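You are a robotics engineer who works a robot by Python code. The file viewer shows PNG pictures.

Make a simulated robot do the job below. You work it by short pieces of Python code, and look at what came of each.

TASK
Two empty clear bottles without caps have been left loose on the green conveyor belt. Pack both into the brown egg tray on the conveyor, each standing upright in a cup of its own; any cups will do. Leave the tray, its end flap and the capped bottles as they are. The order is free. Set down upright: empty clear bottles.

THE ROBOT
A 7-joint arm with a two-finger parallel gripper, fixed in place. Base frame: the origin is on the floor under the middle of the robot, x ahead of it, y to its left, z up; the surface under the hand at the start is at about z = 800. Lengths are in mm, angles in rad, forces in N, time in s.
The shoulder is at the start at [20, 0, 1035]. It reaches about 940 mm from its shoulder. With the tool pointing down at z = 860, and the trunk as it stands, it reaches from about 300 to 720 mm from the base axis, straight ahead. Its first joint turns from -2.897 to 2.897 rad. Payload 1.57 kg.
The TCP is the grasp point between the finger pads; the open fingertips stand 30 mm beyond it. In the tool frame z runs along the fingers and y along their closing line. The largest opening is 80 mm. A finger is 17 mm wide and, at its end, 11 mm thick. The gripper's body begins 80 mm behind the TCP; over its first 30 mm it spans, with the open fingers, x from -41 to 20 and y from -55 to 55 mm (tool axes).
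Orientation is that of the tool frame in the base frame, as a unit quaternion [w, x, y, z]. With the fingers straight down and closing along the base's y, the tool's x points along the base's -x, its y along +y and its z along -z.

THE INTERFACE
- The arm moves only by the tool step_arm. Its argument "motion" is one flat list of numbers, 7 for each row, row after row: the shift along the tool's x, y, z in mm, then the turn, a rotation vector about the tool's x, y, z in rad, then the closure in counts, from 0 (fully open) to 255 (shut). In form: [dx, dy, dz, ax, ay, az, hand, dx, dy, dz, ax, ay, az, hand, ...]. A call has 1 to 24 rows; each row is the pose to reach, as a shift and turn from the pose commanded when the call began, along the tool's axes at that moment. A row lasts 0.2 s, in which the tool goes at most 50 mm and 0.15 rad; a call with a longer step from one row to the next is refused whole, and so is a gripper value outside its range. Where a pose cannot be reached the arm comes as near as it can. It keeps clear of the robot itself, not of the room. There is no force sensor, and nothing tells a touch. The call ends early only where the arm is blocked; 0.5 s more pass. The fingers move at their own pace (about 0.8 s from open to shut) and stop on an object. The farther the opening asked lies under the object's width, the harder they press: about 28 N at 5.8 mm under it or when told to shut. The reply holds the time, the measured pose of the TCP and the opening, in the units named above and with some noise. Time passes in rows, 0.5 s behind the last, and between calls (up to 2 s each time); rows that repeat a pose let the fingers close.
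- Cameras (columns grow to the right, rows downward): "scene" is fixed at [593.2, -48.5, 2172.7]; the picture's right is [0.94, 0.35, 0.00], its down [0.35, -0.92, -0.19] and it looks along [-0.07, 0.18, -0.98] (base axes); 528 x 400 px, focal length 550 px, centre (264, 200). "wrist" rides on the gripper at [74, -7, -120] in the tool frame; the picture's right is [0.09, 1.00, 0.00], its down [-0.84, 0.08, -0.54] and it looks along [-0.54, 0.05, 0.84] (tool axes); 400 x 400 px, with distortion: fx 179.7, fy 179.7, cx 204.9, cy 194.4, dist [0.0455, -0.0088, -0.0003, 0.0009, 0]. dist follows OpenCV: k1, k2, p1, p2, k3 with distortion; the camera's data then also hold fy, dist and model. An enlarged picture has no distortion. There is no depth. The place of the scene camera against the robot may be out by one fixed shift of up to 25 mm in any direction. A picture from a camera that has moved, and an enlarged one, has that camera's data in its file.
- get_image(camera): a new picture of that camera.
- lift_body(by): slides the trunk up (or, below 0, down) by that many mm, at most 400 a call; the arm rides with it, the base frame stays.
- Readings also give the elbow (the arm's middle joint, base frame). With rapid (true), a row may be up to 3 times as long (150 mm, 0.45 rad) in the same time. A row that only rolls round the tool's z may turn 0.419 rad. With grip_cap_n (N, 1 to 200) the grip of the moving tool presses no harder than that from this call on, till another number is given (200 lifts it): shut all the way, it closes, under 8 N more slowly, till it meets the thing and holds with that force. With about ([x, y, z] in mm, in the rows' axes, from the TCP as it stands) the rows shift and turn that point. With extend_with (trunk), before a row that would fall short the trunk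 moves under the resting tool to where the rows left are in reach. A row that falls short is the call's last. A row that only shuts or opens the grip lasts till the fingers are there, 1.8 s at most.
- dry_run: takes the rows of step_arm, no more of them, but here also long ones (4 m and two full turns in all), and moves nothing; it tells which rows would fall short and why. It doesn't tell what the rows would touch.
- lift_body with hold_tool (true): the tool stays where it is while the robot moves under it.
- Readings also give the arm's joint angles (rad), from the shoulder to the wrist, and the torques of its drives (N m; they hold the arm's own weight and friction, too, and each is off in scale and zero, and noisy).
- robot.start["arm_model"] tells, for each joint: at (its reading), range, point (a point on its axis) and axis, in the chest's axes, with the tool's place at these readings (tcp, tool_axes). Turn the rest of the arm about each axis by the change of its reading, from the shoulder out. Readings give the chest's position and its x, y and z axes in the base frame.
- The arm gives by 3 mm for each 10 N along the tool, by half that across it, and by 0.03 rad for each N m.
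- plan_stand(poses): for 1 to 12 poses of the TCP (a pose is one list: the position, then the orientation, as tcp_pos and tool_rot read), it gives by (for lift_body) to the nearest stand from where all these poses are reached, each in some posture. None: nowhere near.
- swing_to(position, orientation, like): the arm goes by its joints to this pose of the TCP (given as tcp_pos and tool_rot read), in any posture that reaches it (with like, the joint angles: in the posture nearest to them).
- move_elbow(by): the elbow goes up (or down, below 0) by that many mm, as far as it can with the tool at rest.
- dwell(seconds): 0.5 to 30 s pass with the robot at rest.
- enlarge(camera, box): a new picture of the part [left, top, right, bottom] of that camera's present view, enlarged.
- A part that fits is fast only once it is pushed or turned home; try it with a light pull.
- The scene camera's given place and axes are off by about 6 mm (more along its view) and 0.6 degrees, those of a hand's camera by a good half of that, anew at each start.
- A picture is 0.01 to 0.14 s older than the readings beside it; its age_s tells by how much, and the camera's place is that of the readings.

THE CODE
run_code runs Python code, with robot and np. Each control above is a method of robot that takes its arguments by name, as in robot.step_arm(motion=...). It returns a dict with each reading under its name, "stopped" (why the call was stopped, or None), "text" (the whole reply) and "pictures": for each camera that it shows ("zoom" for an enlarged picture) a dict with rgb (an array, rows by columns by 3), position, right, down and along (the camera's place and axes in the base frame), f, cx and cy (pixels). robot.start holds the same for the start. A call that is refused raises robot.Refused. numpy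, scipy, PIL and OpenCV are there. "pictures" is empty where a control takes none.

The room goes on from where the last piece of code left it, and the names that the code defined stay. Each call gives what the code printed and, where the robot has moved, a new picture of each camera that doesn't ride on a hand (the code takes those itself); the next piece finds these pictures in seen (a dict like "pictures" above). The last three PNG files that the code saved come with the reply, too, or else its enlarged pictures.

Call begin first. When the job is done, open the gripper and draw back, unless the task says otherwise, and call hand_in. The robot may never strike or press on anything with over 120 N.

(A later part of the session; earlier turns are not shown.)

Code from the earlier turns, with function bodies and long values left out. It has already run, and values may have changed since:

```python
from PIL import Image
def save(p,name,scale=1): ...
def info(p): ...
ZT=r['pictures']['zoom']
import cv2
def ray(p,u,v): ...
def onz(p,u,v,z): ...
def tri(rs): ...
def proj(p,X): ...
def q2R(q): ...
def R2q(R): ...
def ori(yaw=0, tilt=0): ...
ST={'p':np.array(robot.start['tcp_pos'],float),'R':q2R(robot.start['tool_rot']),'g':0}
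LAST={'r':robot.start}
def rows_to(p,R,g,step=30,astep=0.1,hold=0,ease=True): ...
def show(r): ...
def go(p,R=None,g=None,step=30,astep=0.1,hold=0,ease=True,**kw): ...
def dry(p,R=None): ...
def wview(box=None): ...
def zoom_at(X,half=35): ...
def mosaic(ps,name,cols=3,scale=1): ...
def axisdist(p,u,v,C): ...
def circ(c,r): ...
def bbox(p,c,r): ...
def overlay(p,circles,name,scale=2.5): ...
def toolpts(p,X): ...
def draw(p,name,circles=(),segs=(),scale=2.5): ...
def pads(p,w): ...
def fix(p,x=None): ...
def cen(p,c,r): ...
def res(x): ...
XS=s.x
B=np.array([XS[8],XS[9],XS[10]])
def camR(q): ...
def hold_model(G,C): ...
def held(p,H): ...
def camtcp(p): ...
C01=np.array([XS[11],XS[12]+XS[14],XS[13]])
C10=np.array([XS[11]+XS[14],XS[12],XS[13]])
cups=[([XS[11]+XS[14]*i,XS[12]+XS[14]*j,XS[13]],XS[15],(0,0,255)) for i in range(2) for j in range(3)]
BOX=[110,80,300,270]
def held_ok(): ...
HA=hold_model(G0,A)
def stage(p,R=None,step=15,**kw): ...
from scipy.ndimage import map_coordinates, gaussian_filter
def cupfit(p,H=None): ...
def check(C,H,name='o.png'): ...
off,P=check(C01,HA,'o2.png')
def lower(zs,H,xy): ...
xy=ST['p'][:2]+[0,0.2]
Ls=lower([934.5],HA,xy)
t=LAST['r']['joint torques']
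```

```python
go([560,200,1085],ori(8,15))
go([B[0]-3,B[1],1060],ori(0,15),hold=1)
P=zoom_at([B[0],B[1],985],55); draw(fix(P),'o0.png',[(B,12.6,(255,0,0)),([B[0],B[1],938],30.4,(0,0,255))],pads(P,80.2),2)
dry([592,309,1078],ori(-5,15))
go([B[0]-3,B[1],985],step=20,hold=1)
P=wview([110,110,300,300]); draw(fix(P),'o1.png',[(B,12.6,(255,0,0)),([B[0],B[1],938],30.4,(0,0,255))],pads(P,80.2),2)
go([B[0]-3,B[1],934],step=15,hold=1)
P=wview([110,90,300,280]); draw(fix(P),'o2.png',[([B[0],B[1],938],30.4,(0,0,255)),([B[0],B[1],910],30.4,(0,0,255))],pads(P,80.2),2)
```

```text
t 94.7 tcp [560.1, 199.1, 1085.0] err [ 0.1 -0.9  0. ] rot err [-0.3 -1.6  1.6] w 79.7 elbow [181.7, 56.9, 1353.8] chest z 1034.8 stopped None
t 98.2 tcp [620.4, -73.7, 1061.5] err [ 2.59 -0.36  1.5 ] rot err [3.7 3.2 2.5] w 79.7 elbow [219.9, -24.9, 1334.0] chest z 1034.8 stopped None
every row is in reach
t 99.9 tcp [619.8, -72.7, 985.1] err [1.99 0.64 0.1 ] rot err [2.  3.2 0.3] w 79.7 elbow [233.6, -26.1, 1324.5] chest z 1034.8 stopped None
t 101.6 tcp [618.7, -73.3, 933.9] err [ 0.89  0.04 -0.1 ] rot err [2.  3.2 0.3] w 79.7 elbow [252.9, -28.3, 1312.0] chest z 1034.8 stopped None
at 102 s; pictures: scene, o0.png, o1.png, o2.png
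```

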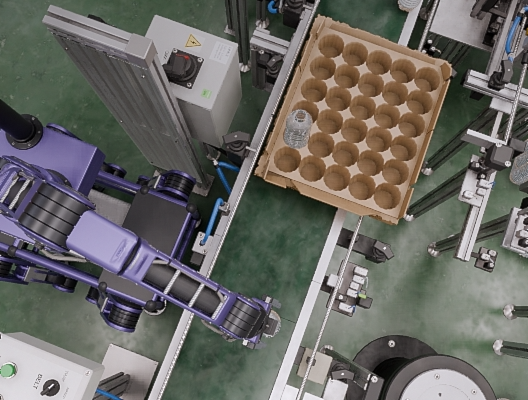

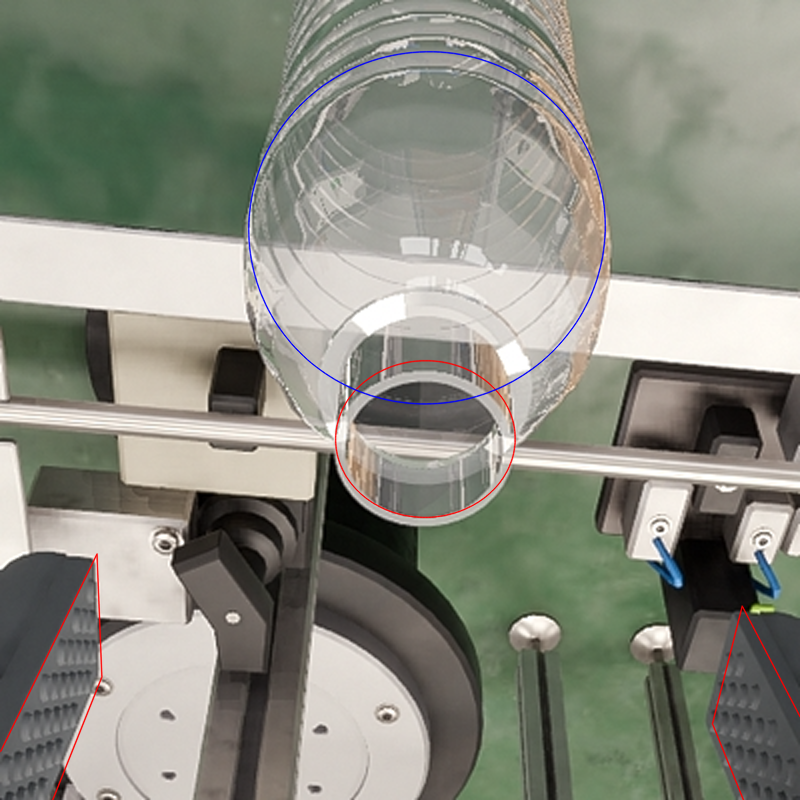

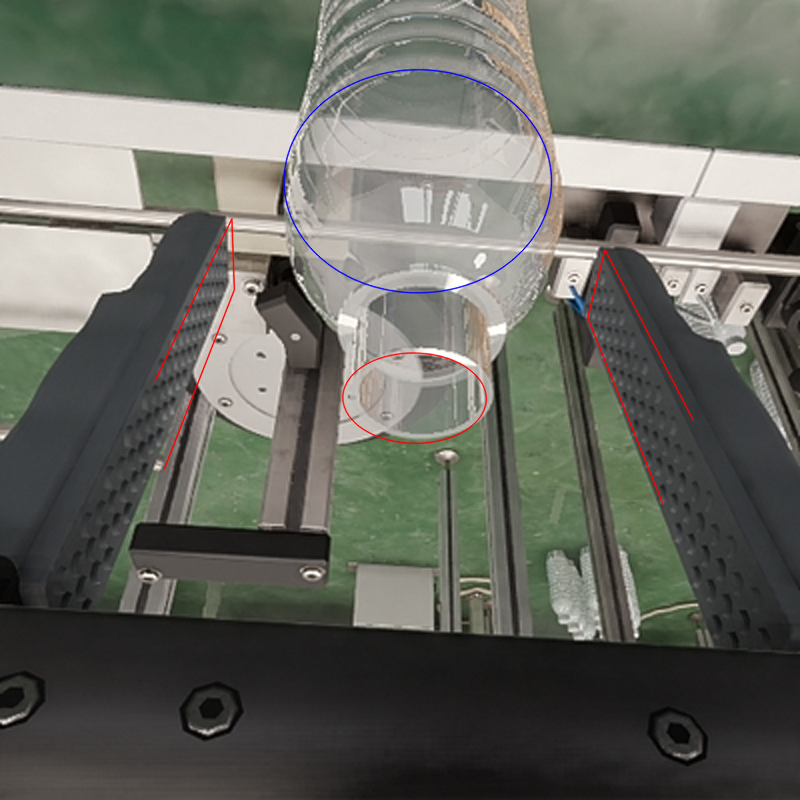

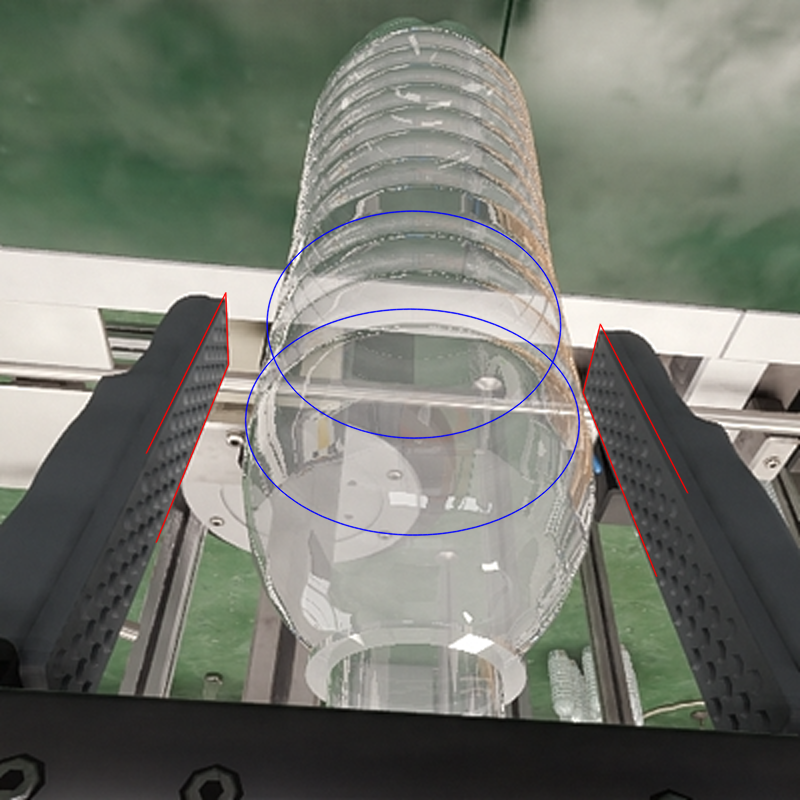

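```python
go(ST['p']+[0,1.2,0],g=35,hold=2,grip_cap_n=15)
go(ST['p'],g=255,hold=5,grip_cap_n=15)
G0b=wview(BOX); Gs=[G0b]; w0=LAST['r']['width']
HB=hold_model(G0b,B+[0,1.0,0]); print(HA,HB)
try:
    stage(ST['p']+[0,0,10],step=5)
    r=robot.dwell(seconds=2); LAST['r']=r; show(r)
    for dz in (15,15,15,25): stage(ST['p']+[0,0,dz],step=8)
finally:
    mosaic(Gs,'g.png',3,1)
```

```text
t 102.4 tcp [619.7, -72.7, 935.1] err [ 1.89 -0.56  1.1 ] rot err [2.  3.2 0.3] w 68.7 elbow [252.1, -27.1, 1311.3] chest z 1034.8 stopped None
t 104.4 tcp [619.7, -72.7, 935.2] err [ 1.89 -0.56  1.2 ] rot err [2.  3.2 0.3] w 58.1 elbow [252.1, -27.1, 1311.3] chest z 1034.8 stopped None
[array([   5.19, -101.81,  232.62]), array([ 0.07, 46.92, 99.  ])] [array([   5.25, -102.77,  235.03]), array([  0.64,  45.36, 100.73])]
t 105.5 tcp [620.8, -72.4, 943.5] err [ 2.99 -0.26 -0.5 ] rot err [2.  3.2 0.3] w 58.1 elbow [249.4, -29.0, 1313.6] chest z 1034.8 stopped None
t 107.5 tcp [620.9, -72.4, 943.3] err [ 3.09 -0.26 -0.7 ] rot err [2.  3.2 0.3] w 58.1 elbow [246.8, -27.1, 1314.2] chest z 1034.8 stopped None
t 108.6 tcp [620.0, -71.9, 960.3] err [2.19 0.24 1.3 ] rot err [2.  3.2 0.3] w 58.1 elbow [246.6, -27.0, 1320.0] chest z 1034.8 stopped None
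t 109.9 tcp [620.2, -71.9, 974.1] err [2.39 0.24 0.1 ] rot err [2.  3.2 0.3] w 58.1 elbow [237.0, -24.5, 1320.6] chest z 1034.8 stopped None
t 111.0 tcp [618.6, -71.7, 990.2] err [0.79 0.44 1.2 ] rot err [2.  1.2 0.3] w 58.1 elbow [233.7, -28.8, 1325.6] chest z 1034.8 stopped None
t 112.7 tcp [619.9, -70.9, 1013.8] err [ 2.09  1.24 -0.2 ] rot err [2.  3.2 0.3] w 58.1 elbow [224.9, -25.5, 1329.4] chest z 1034.8 stopped None
at 113 s; pictures: scene, g.png
```

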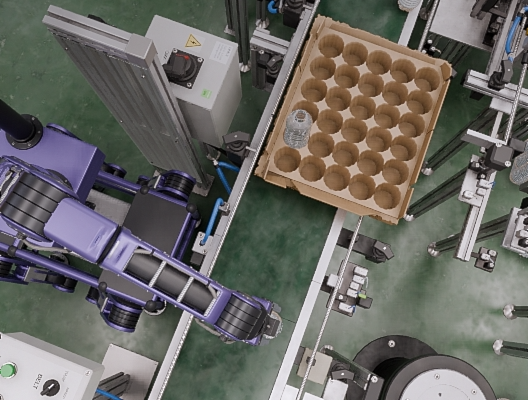

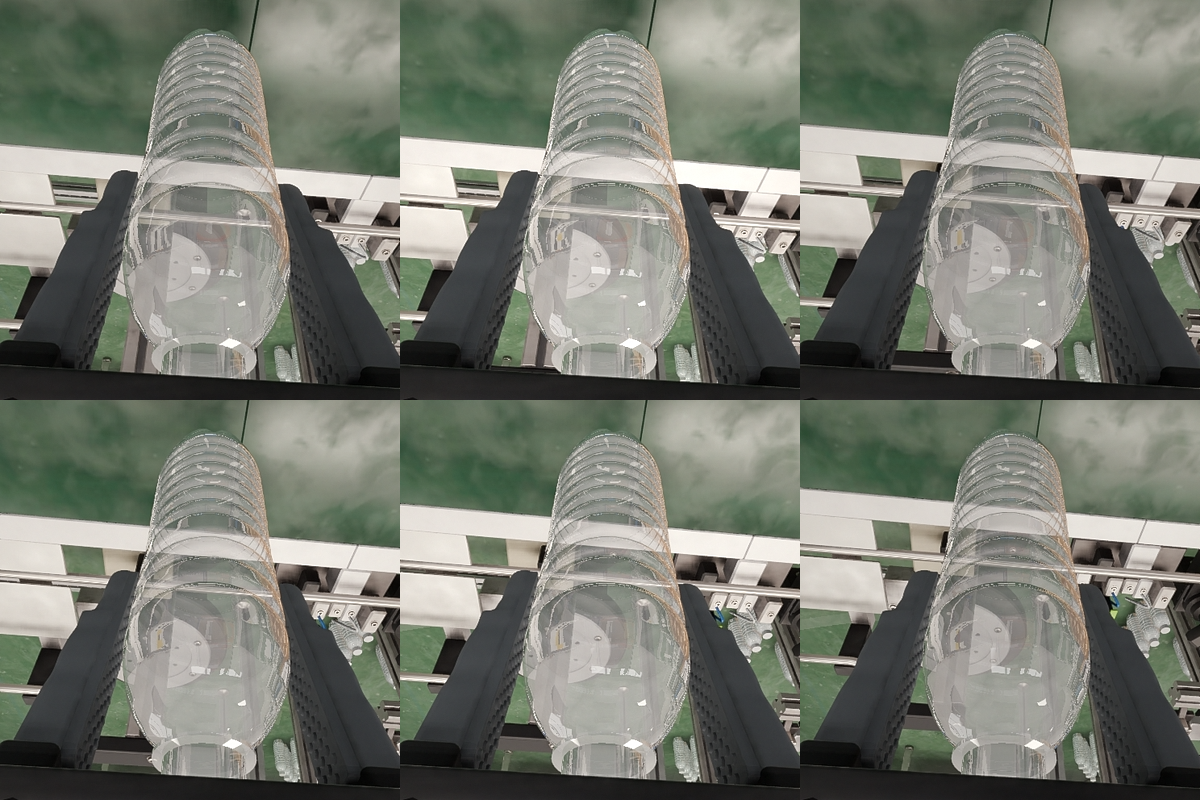

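```python
Gs=[]
try:
    stage([612,-65,1045],step=10); stage([605,-50,1080],step=10)
    stage([590,110,1080],ori(0,15),step=20)
    tgt=np.array([C10[0]+1.8-3,C10[1]-1.7,1080])
    dry(tgt,ori(-4,15))
    stage(tgt,ori(-4,15),step=20)
    off,P=check(C10,HB,'o0.png')
    stage([tgt[0]+0.7*off[0],tgt[1]+0.7*off[1],1020])
    off,P=check(C10,HB,'o1.png')
finally:
    mosaic(Gs,'g.png',3,1)
```

```text
t 114.5 tcp [612.5, -65.2, 1044.9] err [ 0.5 -0.2 -0.1] rot err [2.  3.2 0.3] w 58.1 elbow [212.9, -20.8, 1340.7] chest z 1034.8 stopped None
t 116.3 tcp [604.7, -49.5, 1080.3] err [-0.3  0.5  0.3] rot err [2.  3.2 0.3] w 58.1 elbow [203.8, -14.1, 1347.6] chest z 1034.8 stopped None
t 119.4 tcp [592.2, 108.6, 1080.8] err [ 2.2 -1.4  0.8] rot err [2.  3.2 0.3] w 58.1 elbow [193.4, 35.7, 1352.0] chest z 1034.8 stopped None
every row is in reach
t 123.1 tcp [592.3, 310.8, 1080.2] err [-0.22  1.41  0.2 ] rot err [-1.5  3.   5. ] w 58.1 elbow [236.9, 130.0, 1294.5] chest z 1034.8 stopped None
base [595.51 307.73 944.69] top [ 595.16  308.35 1144.69] cup shift [ 0.27 -3.69  0.  ] need [-1.52 -0.33] torq [-0.18, -21.07, -0.57, -7.61, -0.1, -0.32, 0.1]
t 125.0 tcp [592.4, 308.9, 1020.0] err [ 0.94 -0.26  0.  ] rot err [-1.5  3.   5. ] w 58.1 elbow [239.2, 131.7, 1291.2] chest z 1034.8 stopped None
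base [594.27 307.36 884.26] top [ 593.79  307.85 1084.26] cup shift [ 0.6  -3.36  0.  ] need [0.05 0.37] torq [0.17, -21.22, -0.47, -7.99, -0.06, -0.32, 0.03]
at 125 s; pictures: scene, o0.png, o1.png, g.png
```

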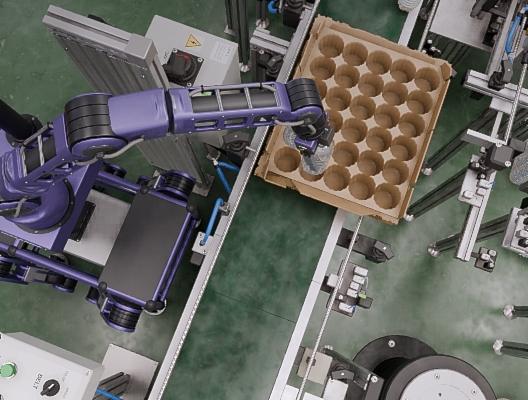

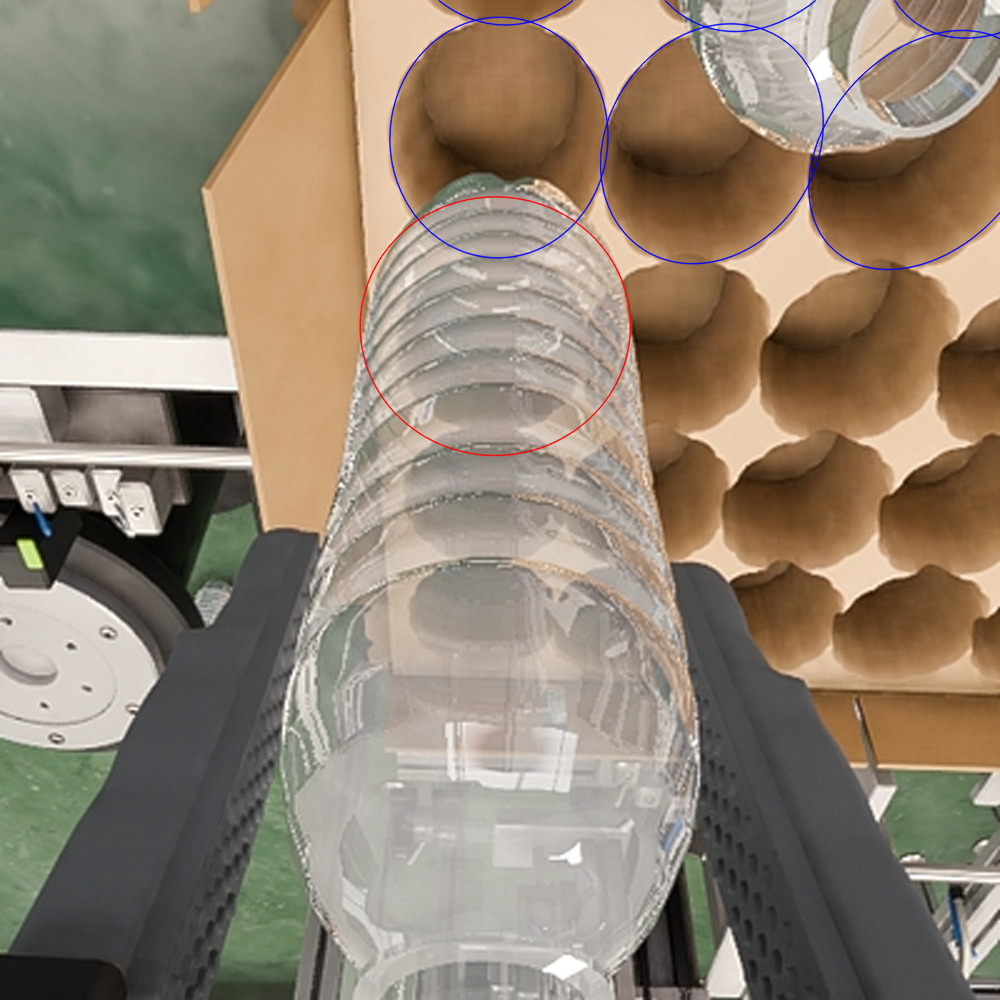

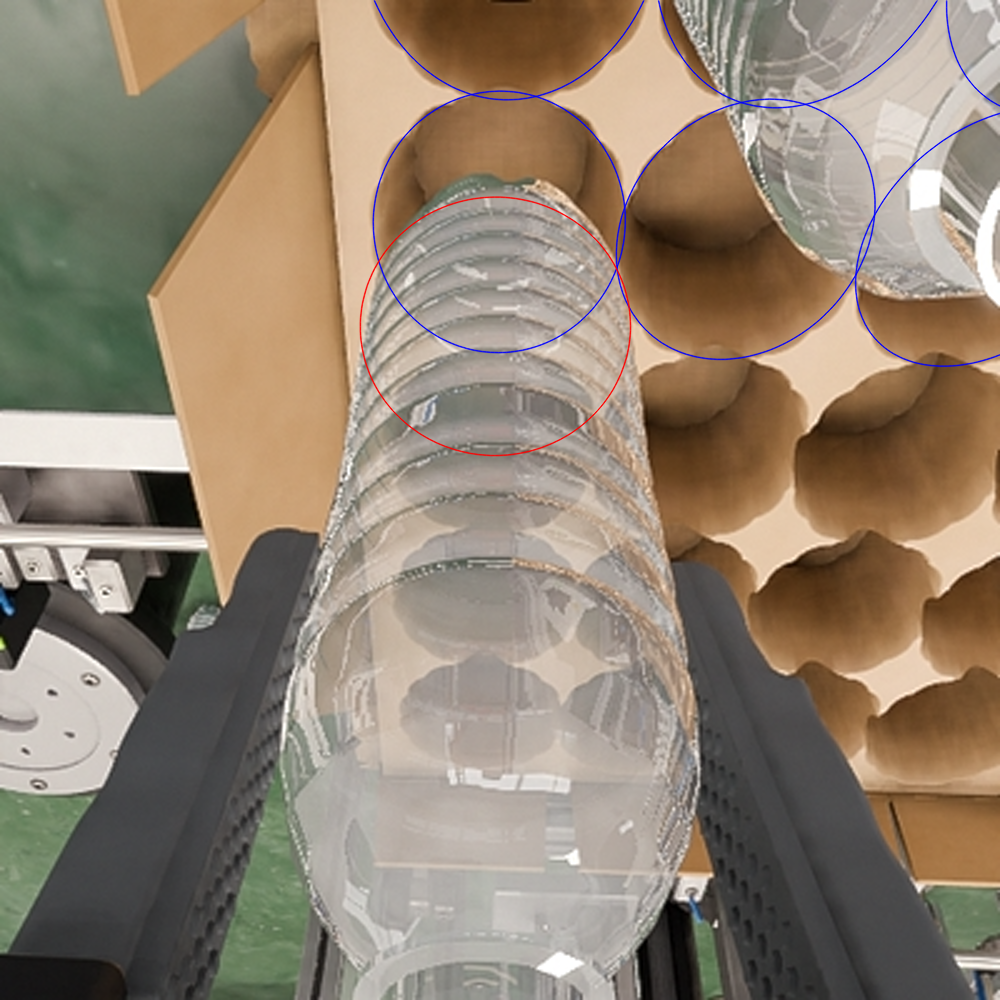

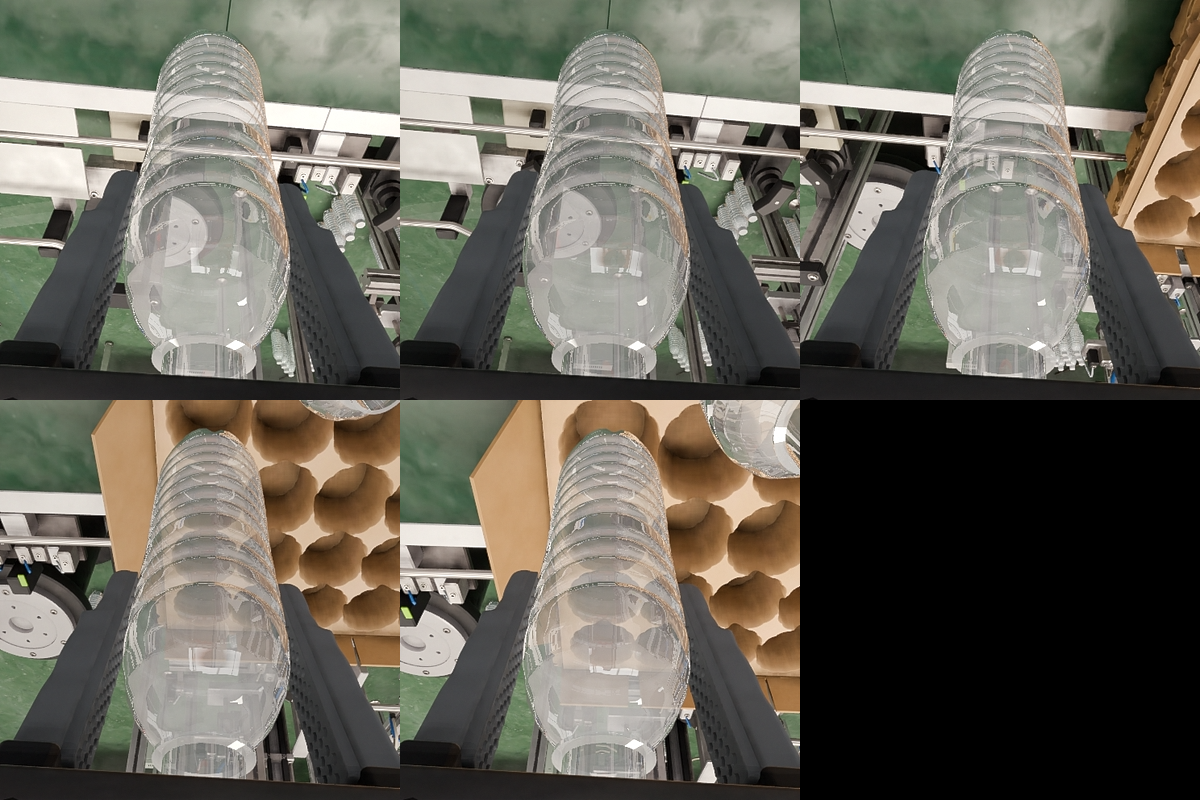

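```python
stage([ST['p'][0],ST['p'][1]+0.3,994],step=8)
off,P=check(C10,HB,'o1.png')
stage([ST['p'][0]+0.6*off[0],ST['p'][1]+0.6*off[1],970],step=8)
off,P=check(C10,HB,'o2.png')
Wg=wview(); save(Wg,'w.png',2)
```

```text
t 126.7 tcp [591.8, 308.9, 993.5] err [ 0.34 -0.56 -0.5 ] rot err [-1.5  1.   5. ] w 58.1 elbow [242.2, 134.2, 1290.2] chest z 1034.8 stopped None
base [593.74 307.12 859.81] top [ 593.54  307.82 1059.81] cup shift [ 0.93 -3.69  0.  ] need [0.91 0.28] torq [0.29, -21.43, -0.7, -7.71, -0.11, -0.15, 0.05]
t 128.5 tcp [593.0, 309.6, 970.5] err [ 0.99 -0.03  0.5 ] rot err [-1.5  3.   5. ] w 58.1 elbow [247.2, 135.5, 1282.2] chest z 1034.8 stopped None
base [595.94 307.57 834.1 ] top [ 595.56  308.18 1034.1 ] cup shift [ 1.26 -3.69  0.  ] need [-0.96 -0.17] torq [-0.15, -20.83, -1.17, -8.14, -0.03, -0.3, -0.01]
at 129 s; pictures: scene, o1.png, o2.png, w.png
```

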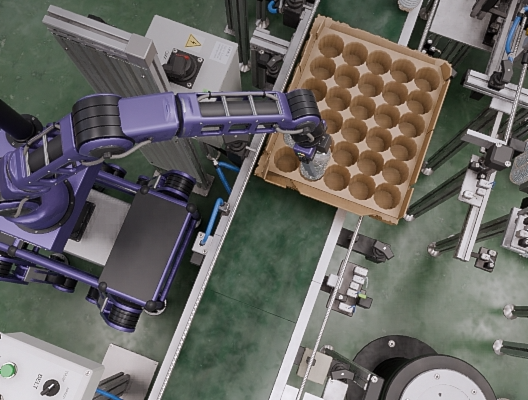

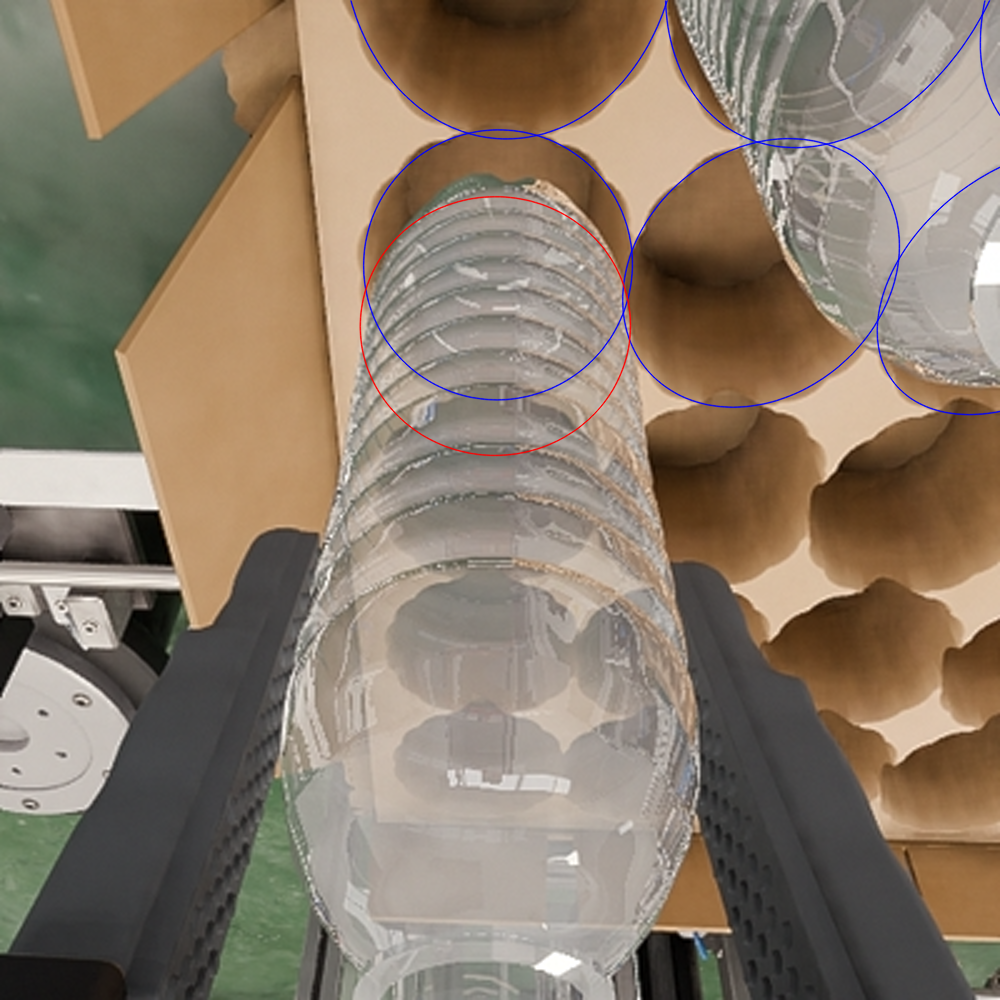

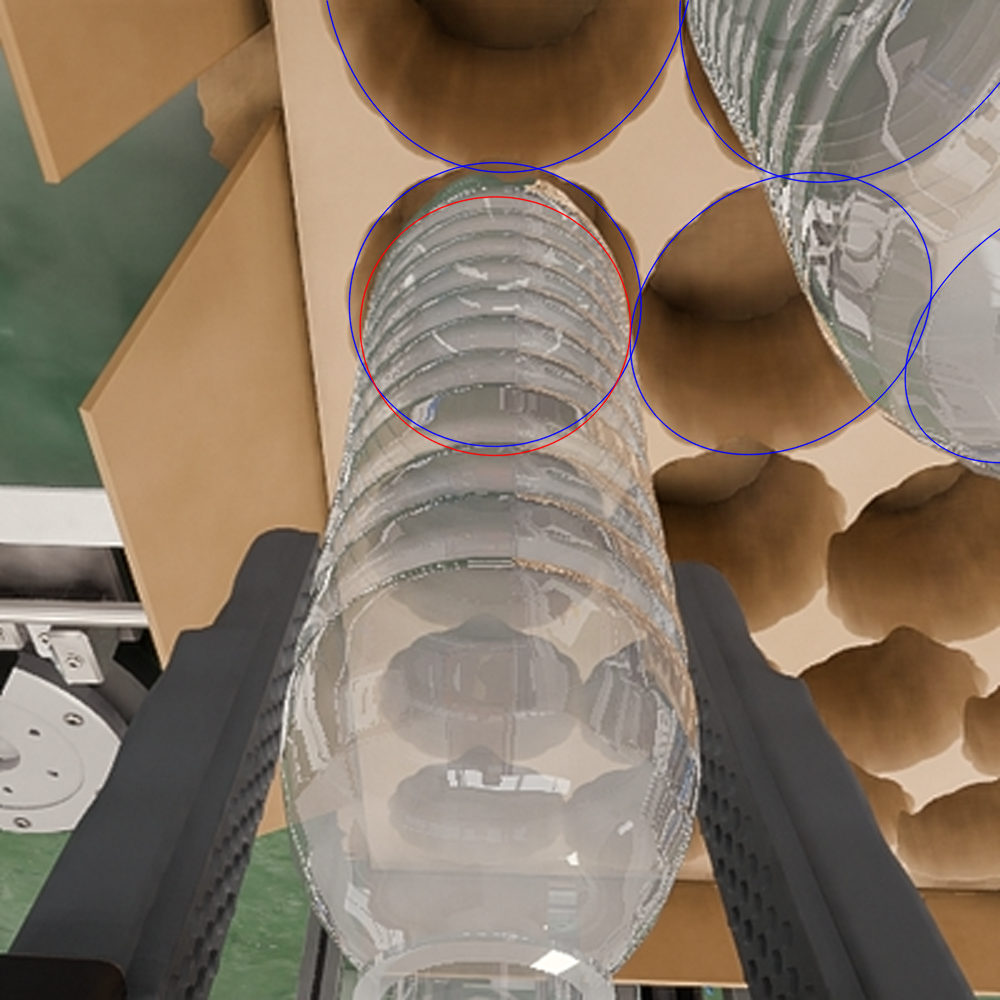

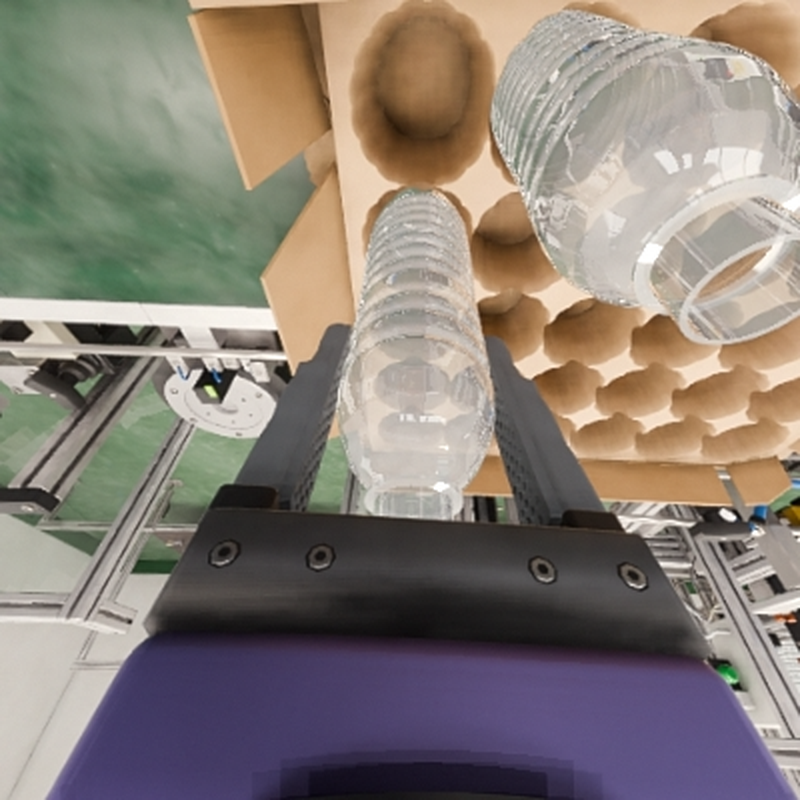

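```python
lower.ref=-21.7
xy=ST['p'][:2]+[-0.5,-0.1]
Ls=lower([958,950,945,941,939,937.5],HB,xy)
mosaic(Ls,'g.png',3,1)
Wg=wview(); save(Wg,'w.png',2)
```

```text
t 130.0 tcp [592.0, 310.2, 959.1] err [0.49 0.67 1.1 ] rot err [-1.5  3.   5. ] w 58.1 elbow [244.7, 137.8, 1278.6] chest z 1034.8 stopped None
   base [594.14 307.4  824.56] torq [0.76, -22.01, -0.29, -7.63, -0.01, -0.33, 0.0]
t 131.1 tcp [591.9, 309.8, 950.6] err [0.39 0.27 0.6 ] rot err [-1.5  1.   5. ] w 58.1 elbow [248.1, 141.7, 1275.8] chest z 1034.8 stopped None
   base [594.91 308.57 814.74] torq [0.16, -21.25, -0.75, -7.19, -0.05, -0.17, 0.04]
t 131.6 tcp [592.0, 309.4, 946.3] err [ 0.49 -0.13  1.3 ] rot err [-1.5  3.   5. ] w 58.1 elbow [249.2, 144.0, 1275.6] chest z 1034.8 stopped None
   base [594.24 309.38 808.48] torq [-0.21, -21.95, -0.85, -7.93, -0.06, -0.26, 0.12]
t 132.1 tcp [592.7, 308.5, 940.4] err [ 1.19 -1.03 -0.6 ] rot err [-1.5  3.   5. ] w 58.1 elbow [251.8, 144.7, 1273.8] chest z 1034.8 stopped None
   base [594.17 307.8  804.71] torq [0.32, -21.73, -0.75, -7.19, -0.06, -0.31, 0.08]
t 132.6 tcp [591.5, 310.0, 939.8] err [-0.01  0.47  0.8 ] rot err [-1.5  3.   5. ] w 58.1 elbow [251.8, 144.7, 1273.8] chest z 1034.8 stopped None
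   base [595.8  308.48 805.17] torq [0.75, -20.1, -0.05, -7.5, -0.04, -0.19, 0.02]
t 133.1 tcp [591.5, 310.0, 939.7] err [-0.01  0.47  2.2 ] rot err [-1.5  3.   5. ] w 58.1 elbow [251.8, 144.7, 1273.8] chest z 1034.9 stopped None
   base [595.79 308.55 805.12] torq [0.48, -18.14, -0.6, -6.38, 0.0, -0.07, 0.05]
contact
at 133 s; pictures: scene, g.png, w.png
```

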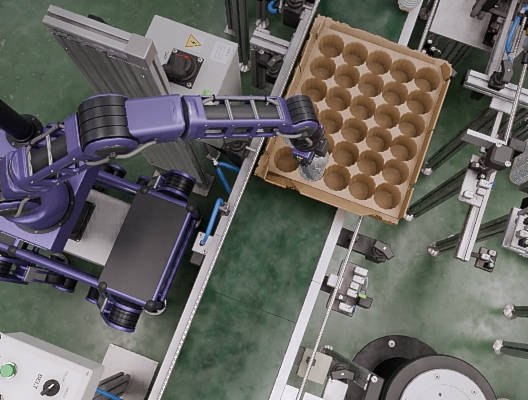

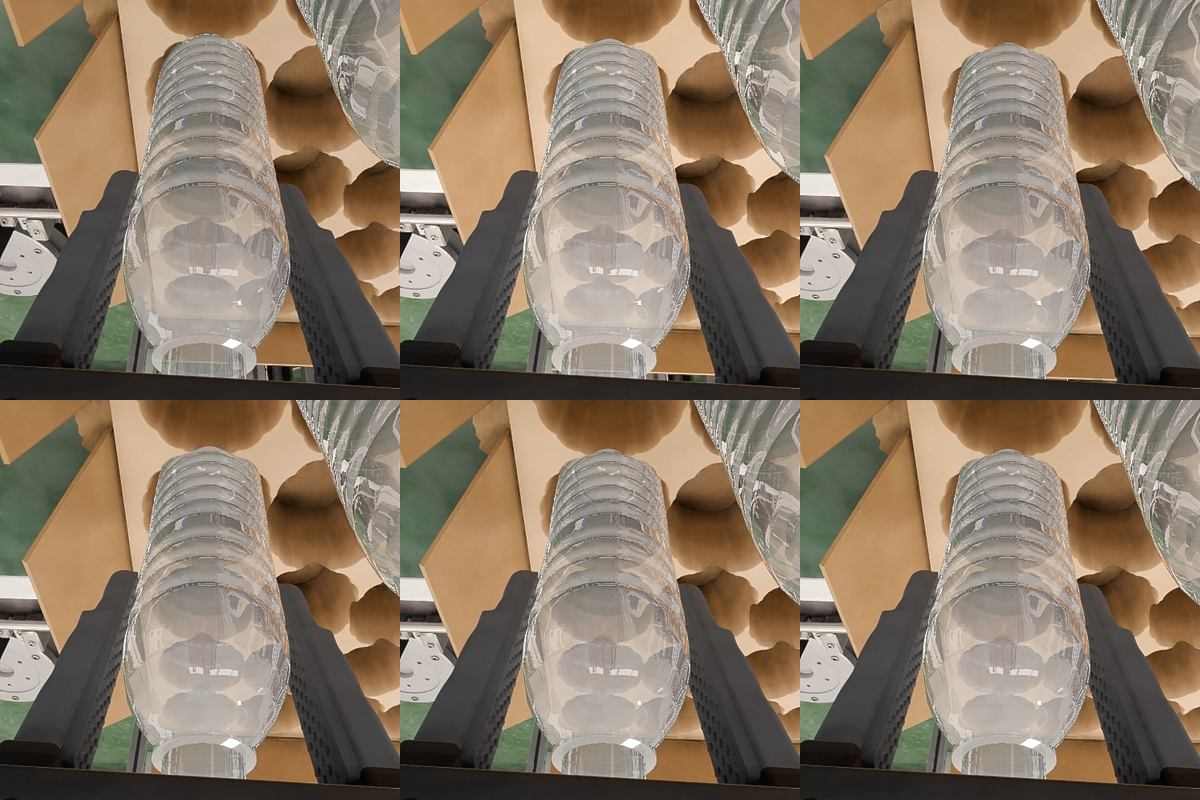

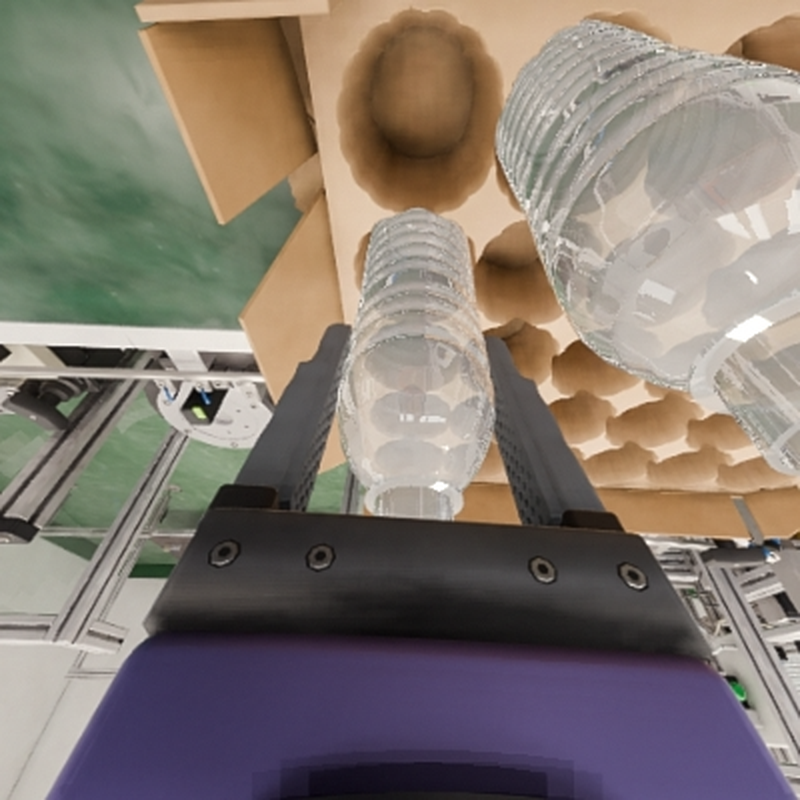

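```python
go([xy[0],xy[1],939.3],step=5,hold=1)
go(ST['p'],g=48,hold=2)
go(ST['p'],g=0,hold=2)
go([xy[0],xy[1],985],step=12)
go([xy[0],xy[1],1080],step=20,hold=1)
M1=np.array([530.7,374.1,1004.5]); M2=np.array([595,308,1004.5])
F=[zoom_at(M1,40),zoom_at(M2,40)]
go([500,270,1110],ori(20,15),hold=1)
F+=[zoom_at(M1,40),zoom_at(M2,40)]
Wf=wview(); save(Wf,'w.png',2)
go([490,80,1110],ori(0,0),hold=1)
r=robot.dwell(seconds=3); LAST['r']=r; show(r)
ims=[]
for i,p in enumerate(F):
    M=(M1,M2)[i%2]
    draw(fix(p),'/tmp/t.png',[(M,12.6,(255,0,0))],scale=1.25); ims.append(np.array(Image.open('/tmp/t.png')))
mosaic(ims,'f.png',2,1)
r=robot.enlarge(camera='scene',box=[240,5,470,230]); ZT2=r['pictures']['zoom']; save(ZT2,'zt.png',2)
a=cv2.cvtColor(ZT['rgb'],cv2.COLOR_RGB2GRAY).astype(np.float32); b=cv2.cvtColor(ZT2['rgb'],cv2.COLOR_RGB2GRAY).astype(np.float32)
print('tray shift px',cv2.phaseCorrelate(a[30:220,250:420],b[30:220,250:420]),cv2.phaseCorrelate(a[280:390,230:370],b[280:390,230:370]))
```

```text
t 133.6 tcp [591.5, 310.0, 939.7] err [-0.01  0.47  0.4 ] rot err [-1.5  3.   5. ] w 58.1 elbow [251.8, 144.7, 1273.8] chest z 1034.8 stopped None
t 134.6 tcp [591.0, 309.9, 938.3] err [-0.51  0.37 -1.  ] rot err [-1.5  3.   5. ] w 65.1 elbow [251.8, 144.7, 1273.8] chest z 1034.8 stopped None
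t 135.6 tcp [590.8, 310.4, 938.5] err [-0.71  0.87 -0.8 ] rot err [-1.5  3.   5. ] w 79.9 elbow [251.8, 144.7, 1273.8] chest z 1034.8 stopped None
t 137.5 tcp [592.6, 309.3, 986.1] err [ 1.09 -0.23  1.1 ] rot err [-1.5  3.   5. ] w 79.9 elbow [242.3, 135.7, 1285.4] chest z 1034.8 stopped None
t 139.5 tcp [591.4, 309.8, 1080.9] err [-0.11  0.27  0.9 ] rot err [-1.5  3.   5. ] w 79.9 elbow [235.3, 130.7, 1294.6] chest z 1034.8 stopped None
t 141.3 tcp [499.4, 270.2, 1112.0] err [-0.6  0.2  2. ] rot err [-1.7  0.7  1.6] w 79.9 elbow [149.4, 66.3, 1365.5] chest z 1034.8 stopped None
t 143.9 tcp [490.3, 79.3, 1111.9] err [ 0.3 -0.7  1.9] rot err [0. 2. 4.] w 79.9 elbow [143.3, 23.8, 1373.6] chest z 1034.8 stopped None
t 146.9 tcp [490.4, 79.6, 1111.9] err [ 0.4 -0.4  1.9] rot err [-2.  0.  4.] w 79.9 elbow [143.3, 23.8, 1373.6] chest z 1034.8 stopped None
tray shift px ((0.041667233494806055, 0.0033124711876411084), 0.990596259964837) ((0.19785502790966802, 0.0915848206862293), 0.9728945012445803)
at 147 s; pictures: scene, t.png, f.png, zt.png
```

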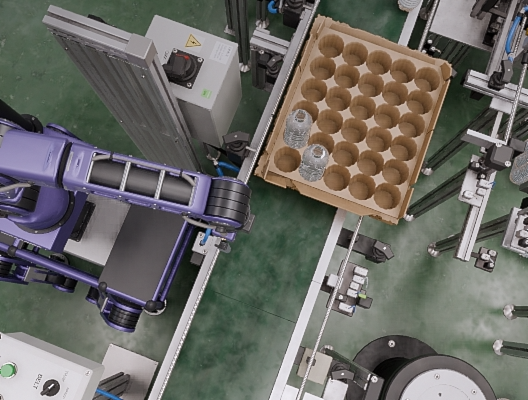

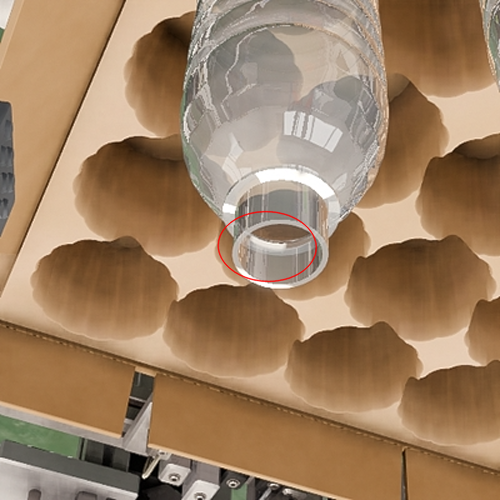

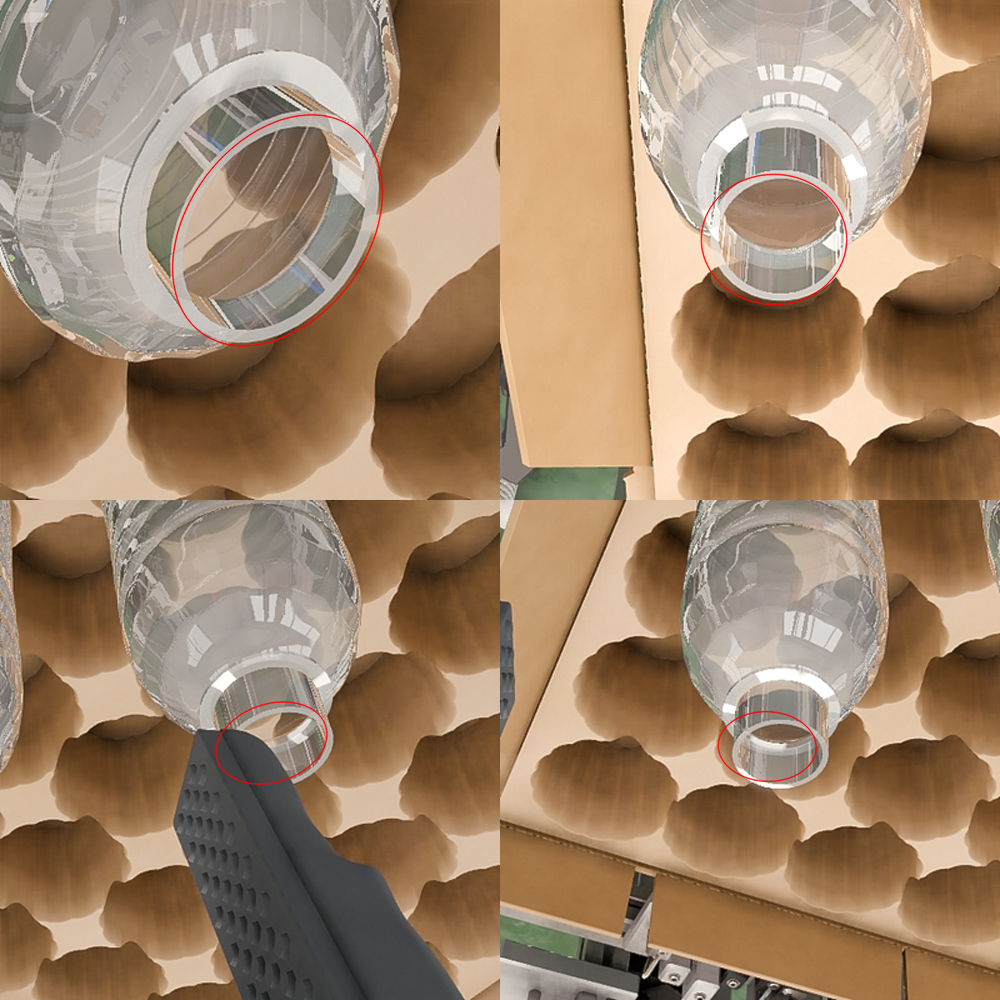

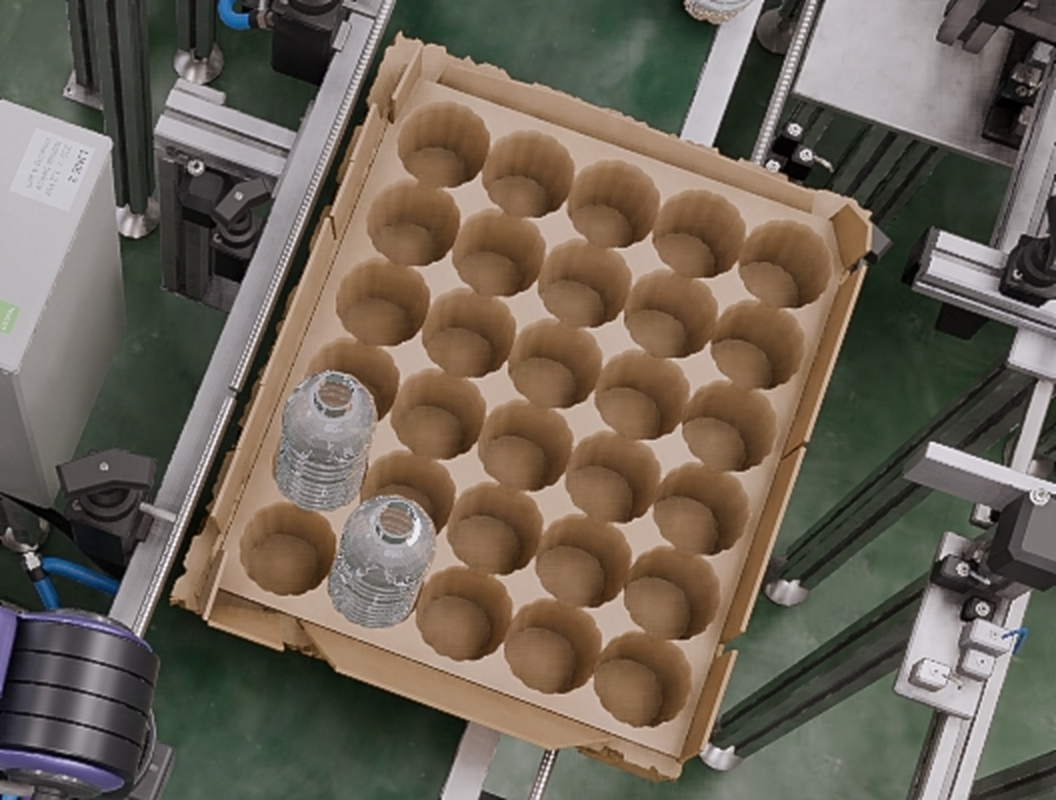

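Request:
hand_in()

```text
Handed in.
```

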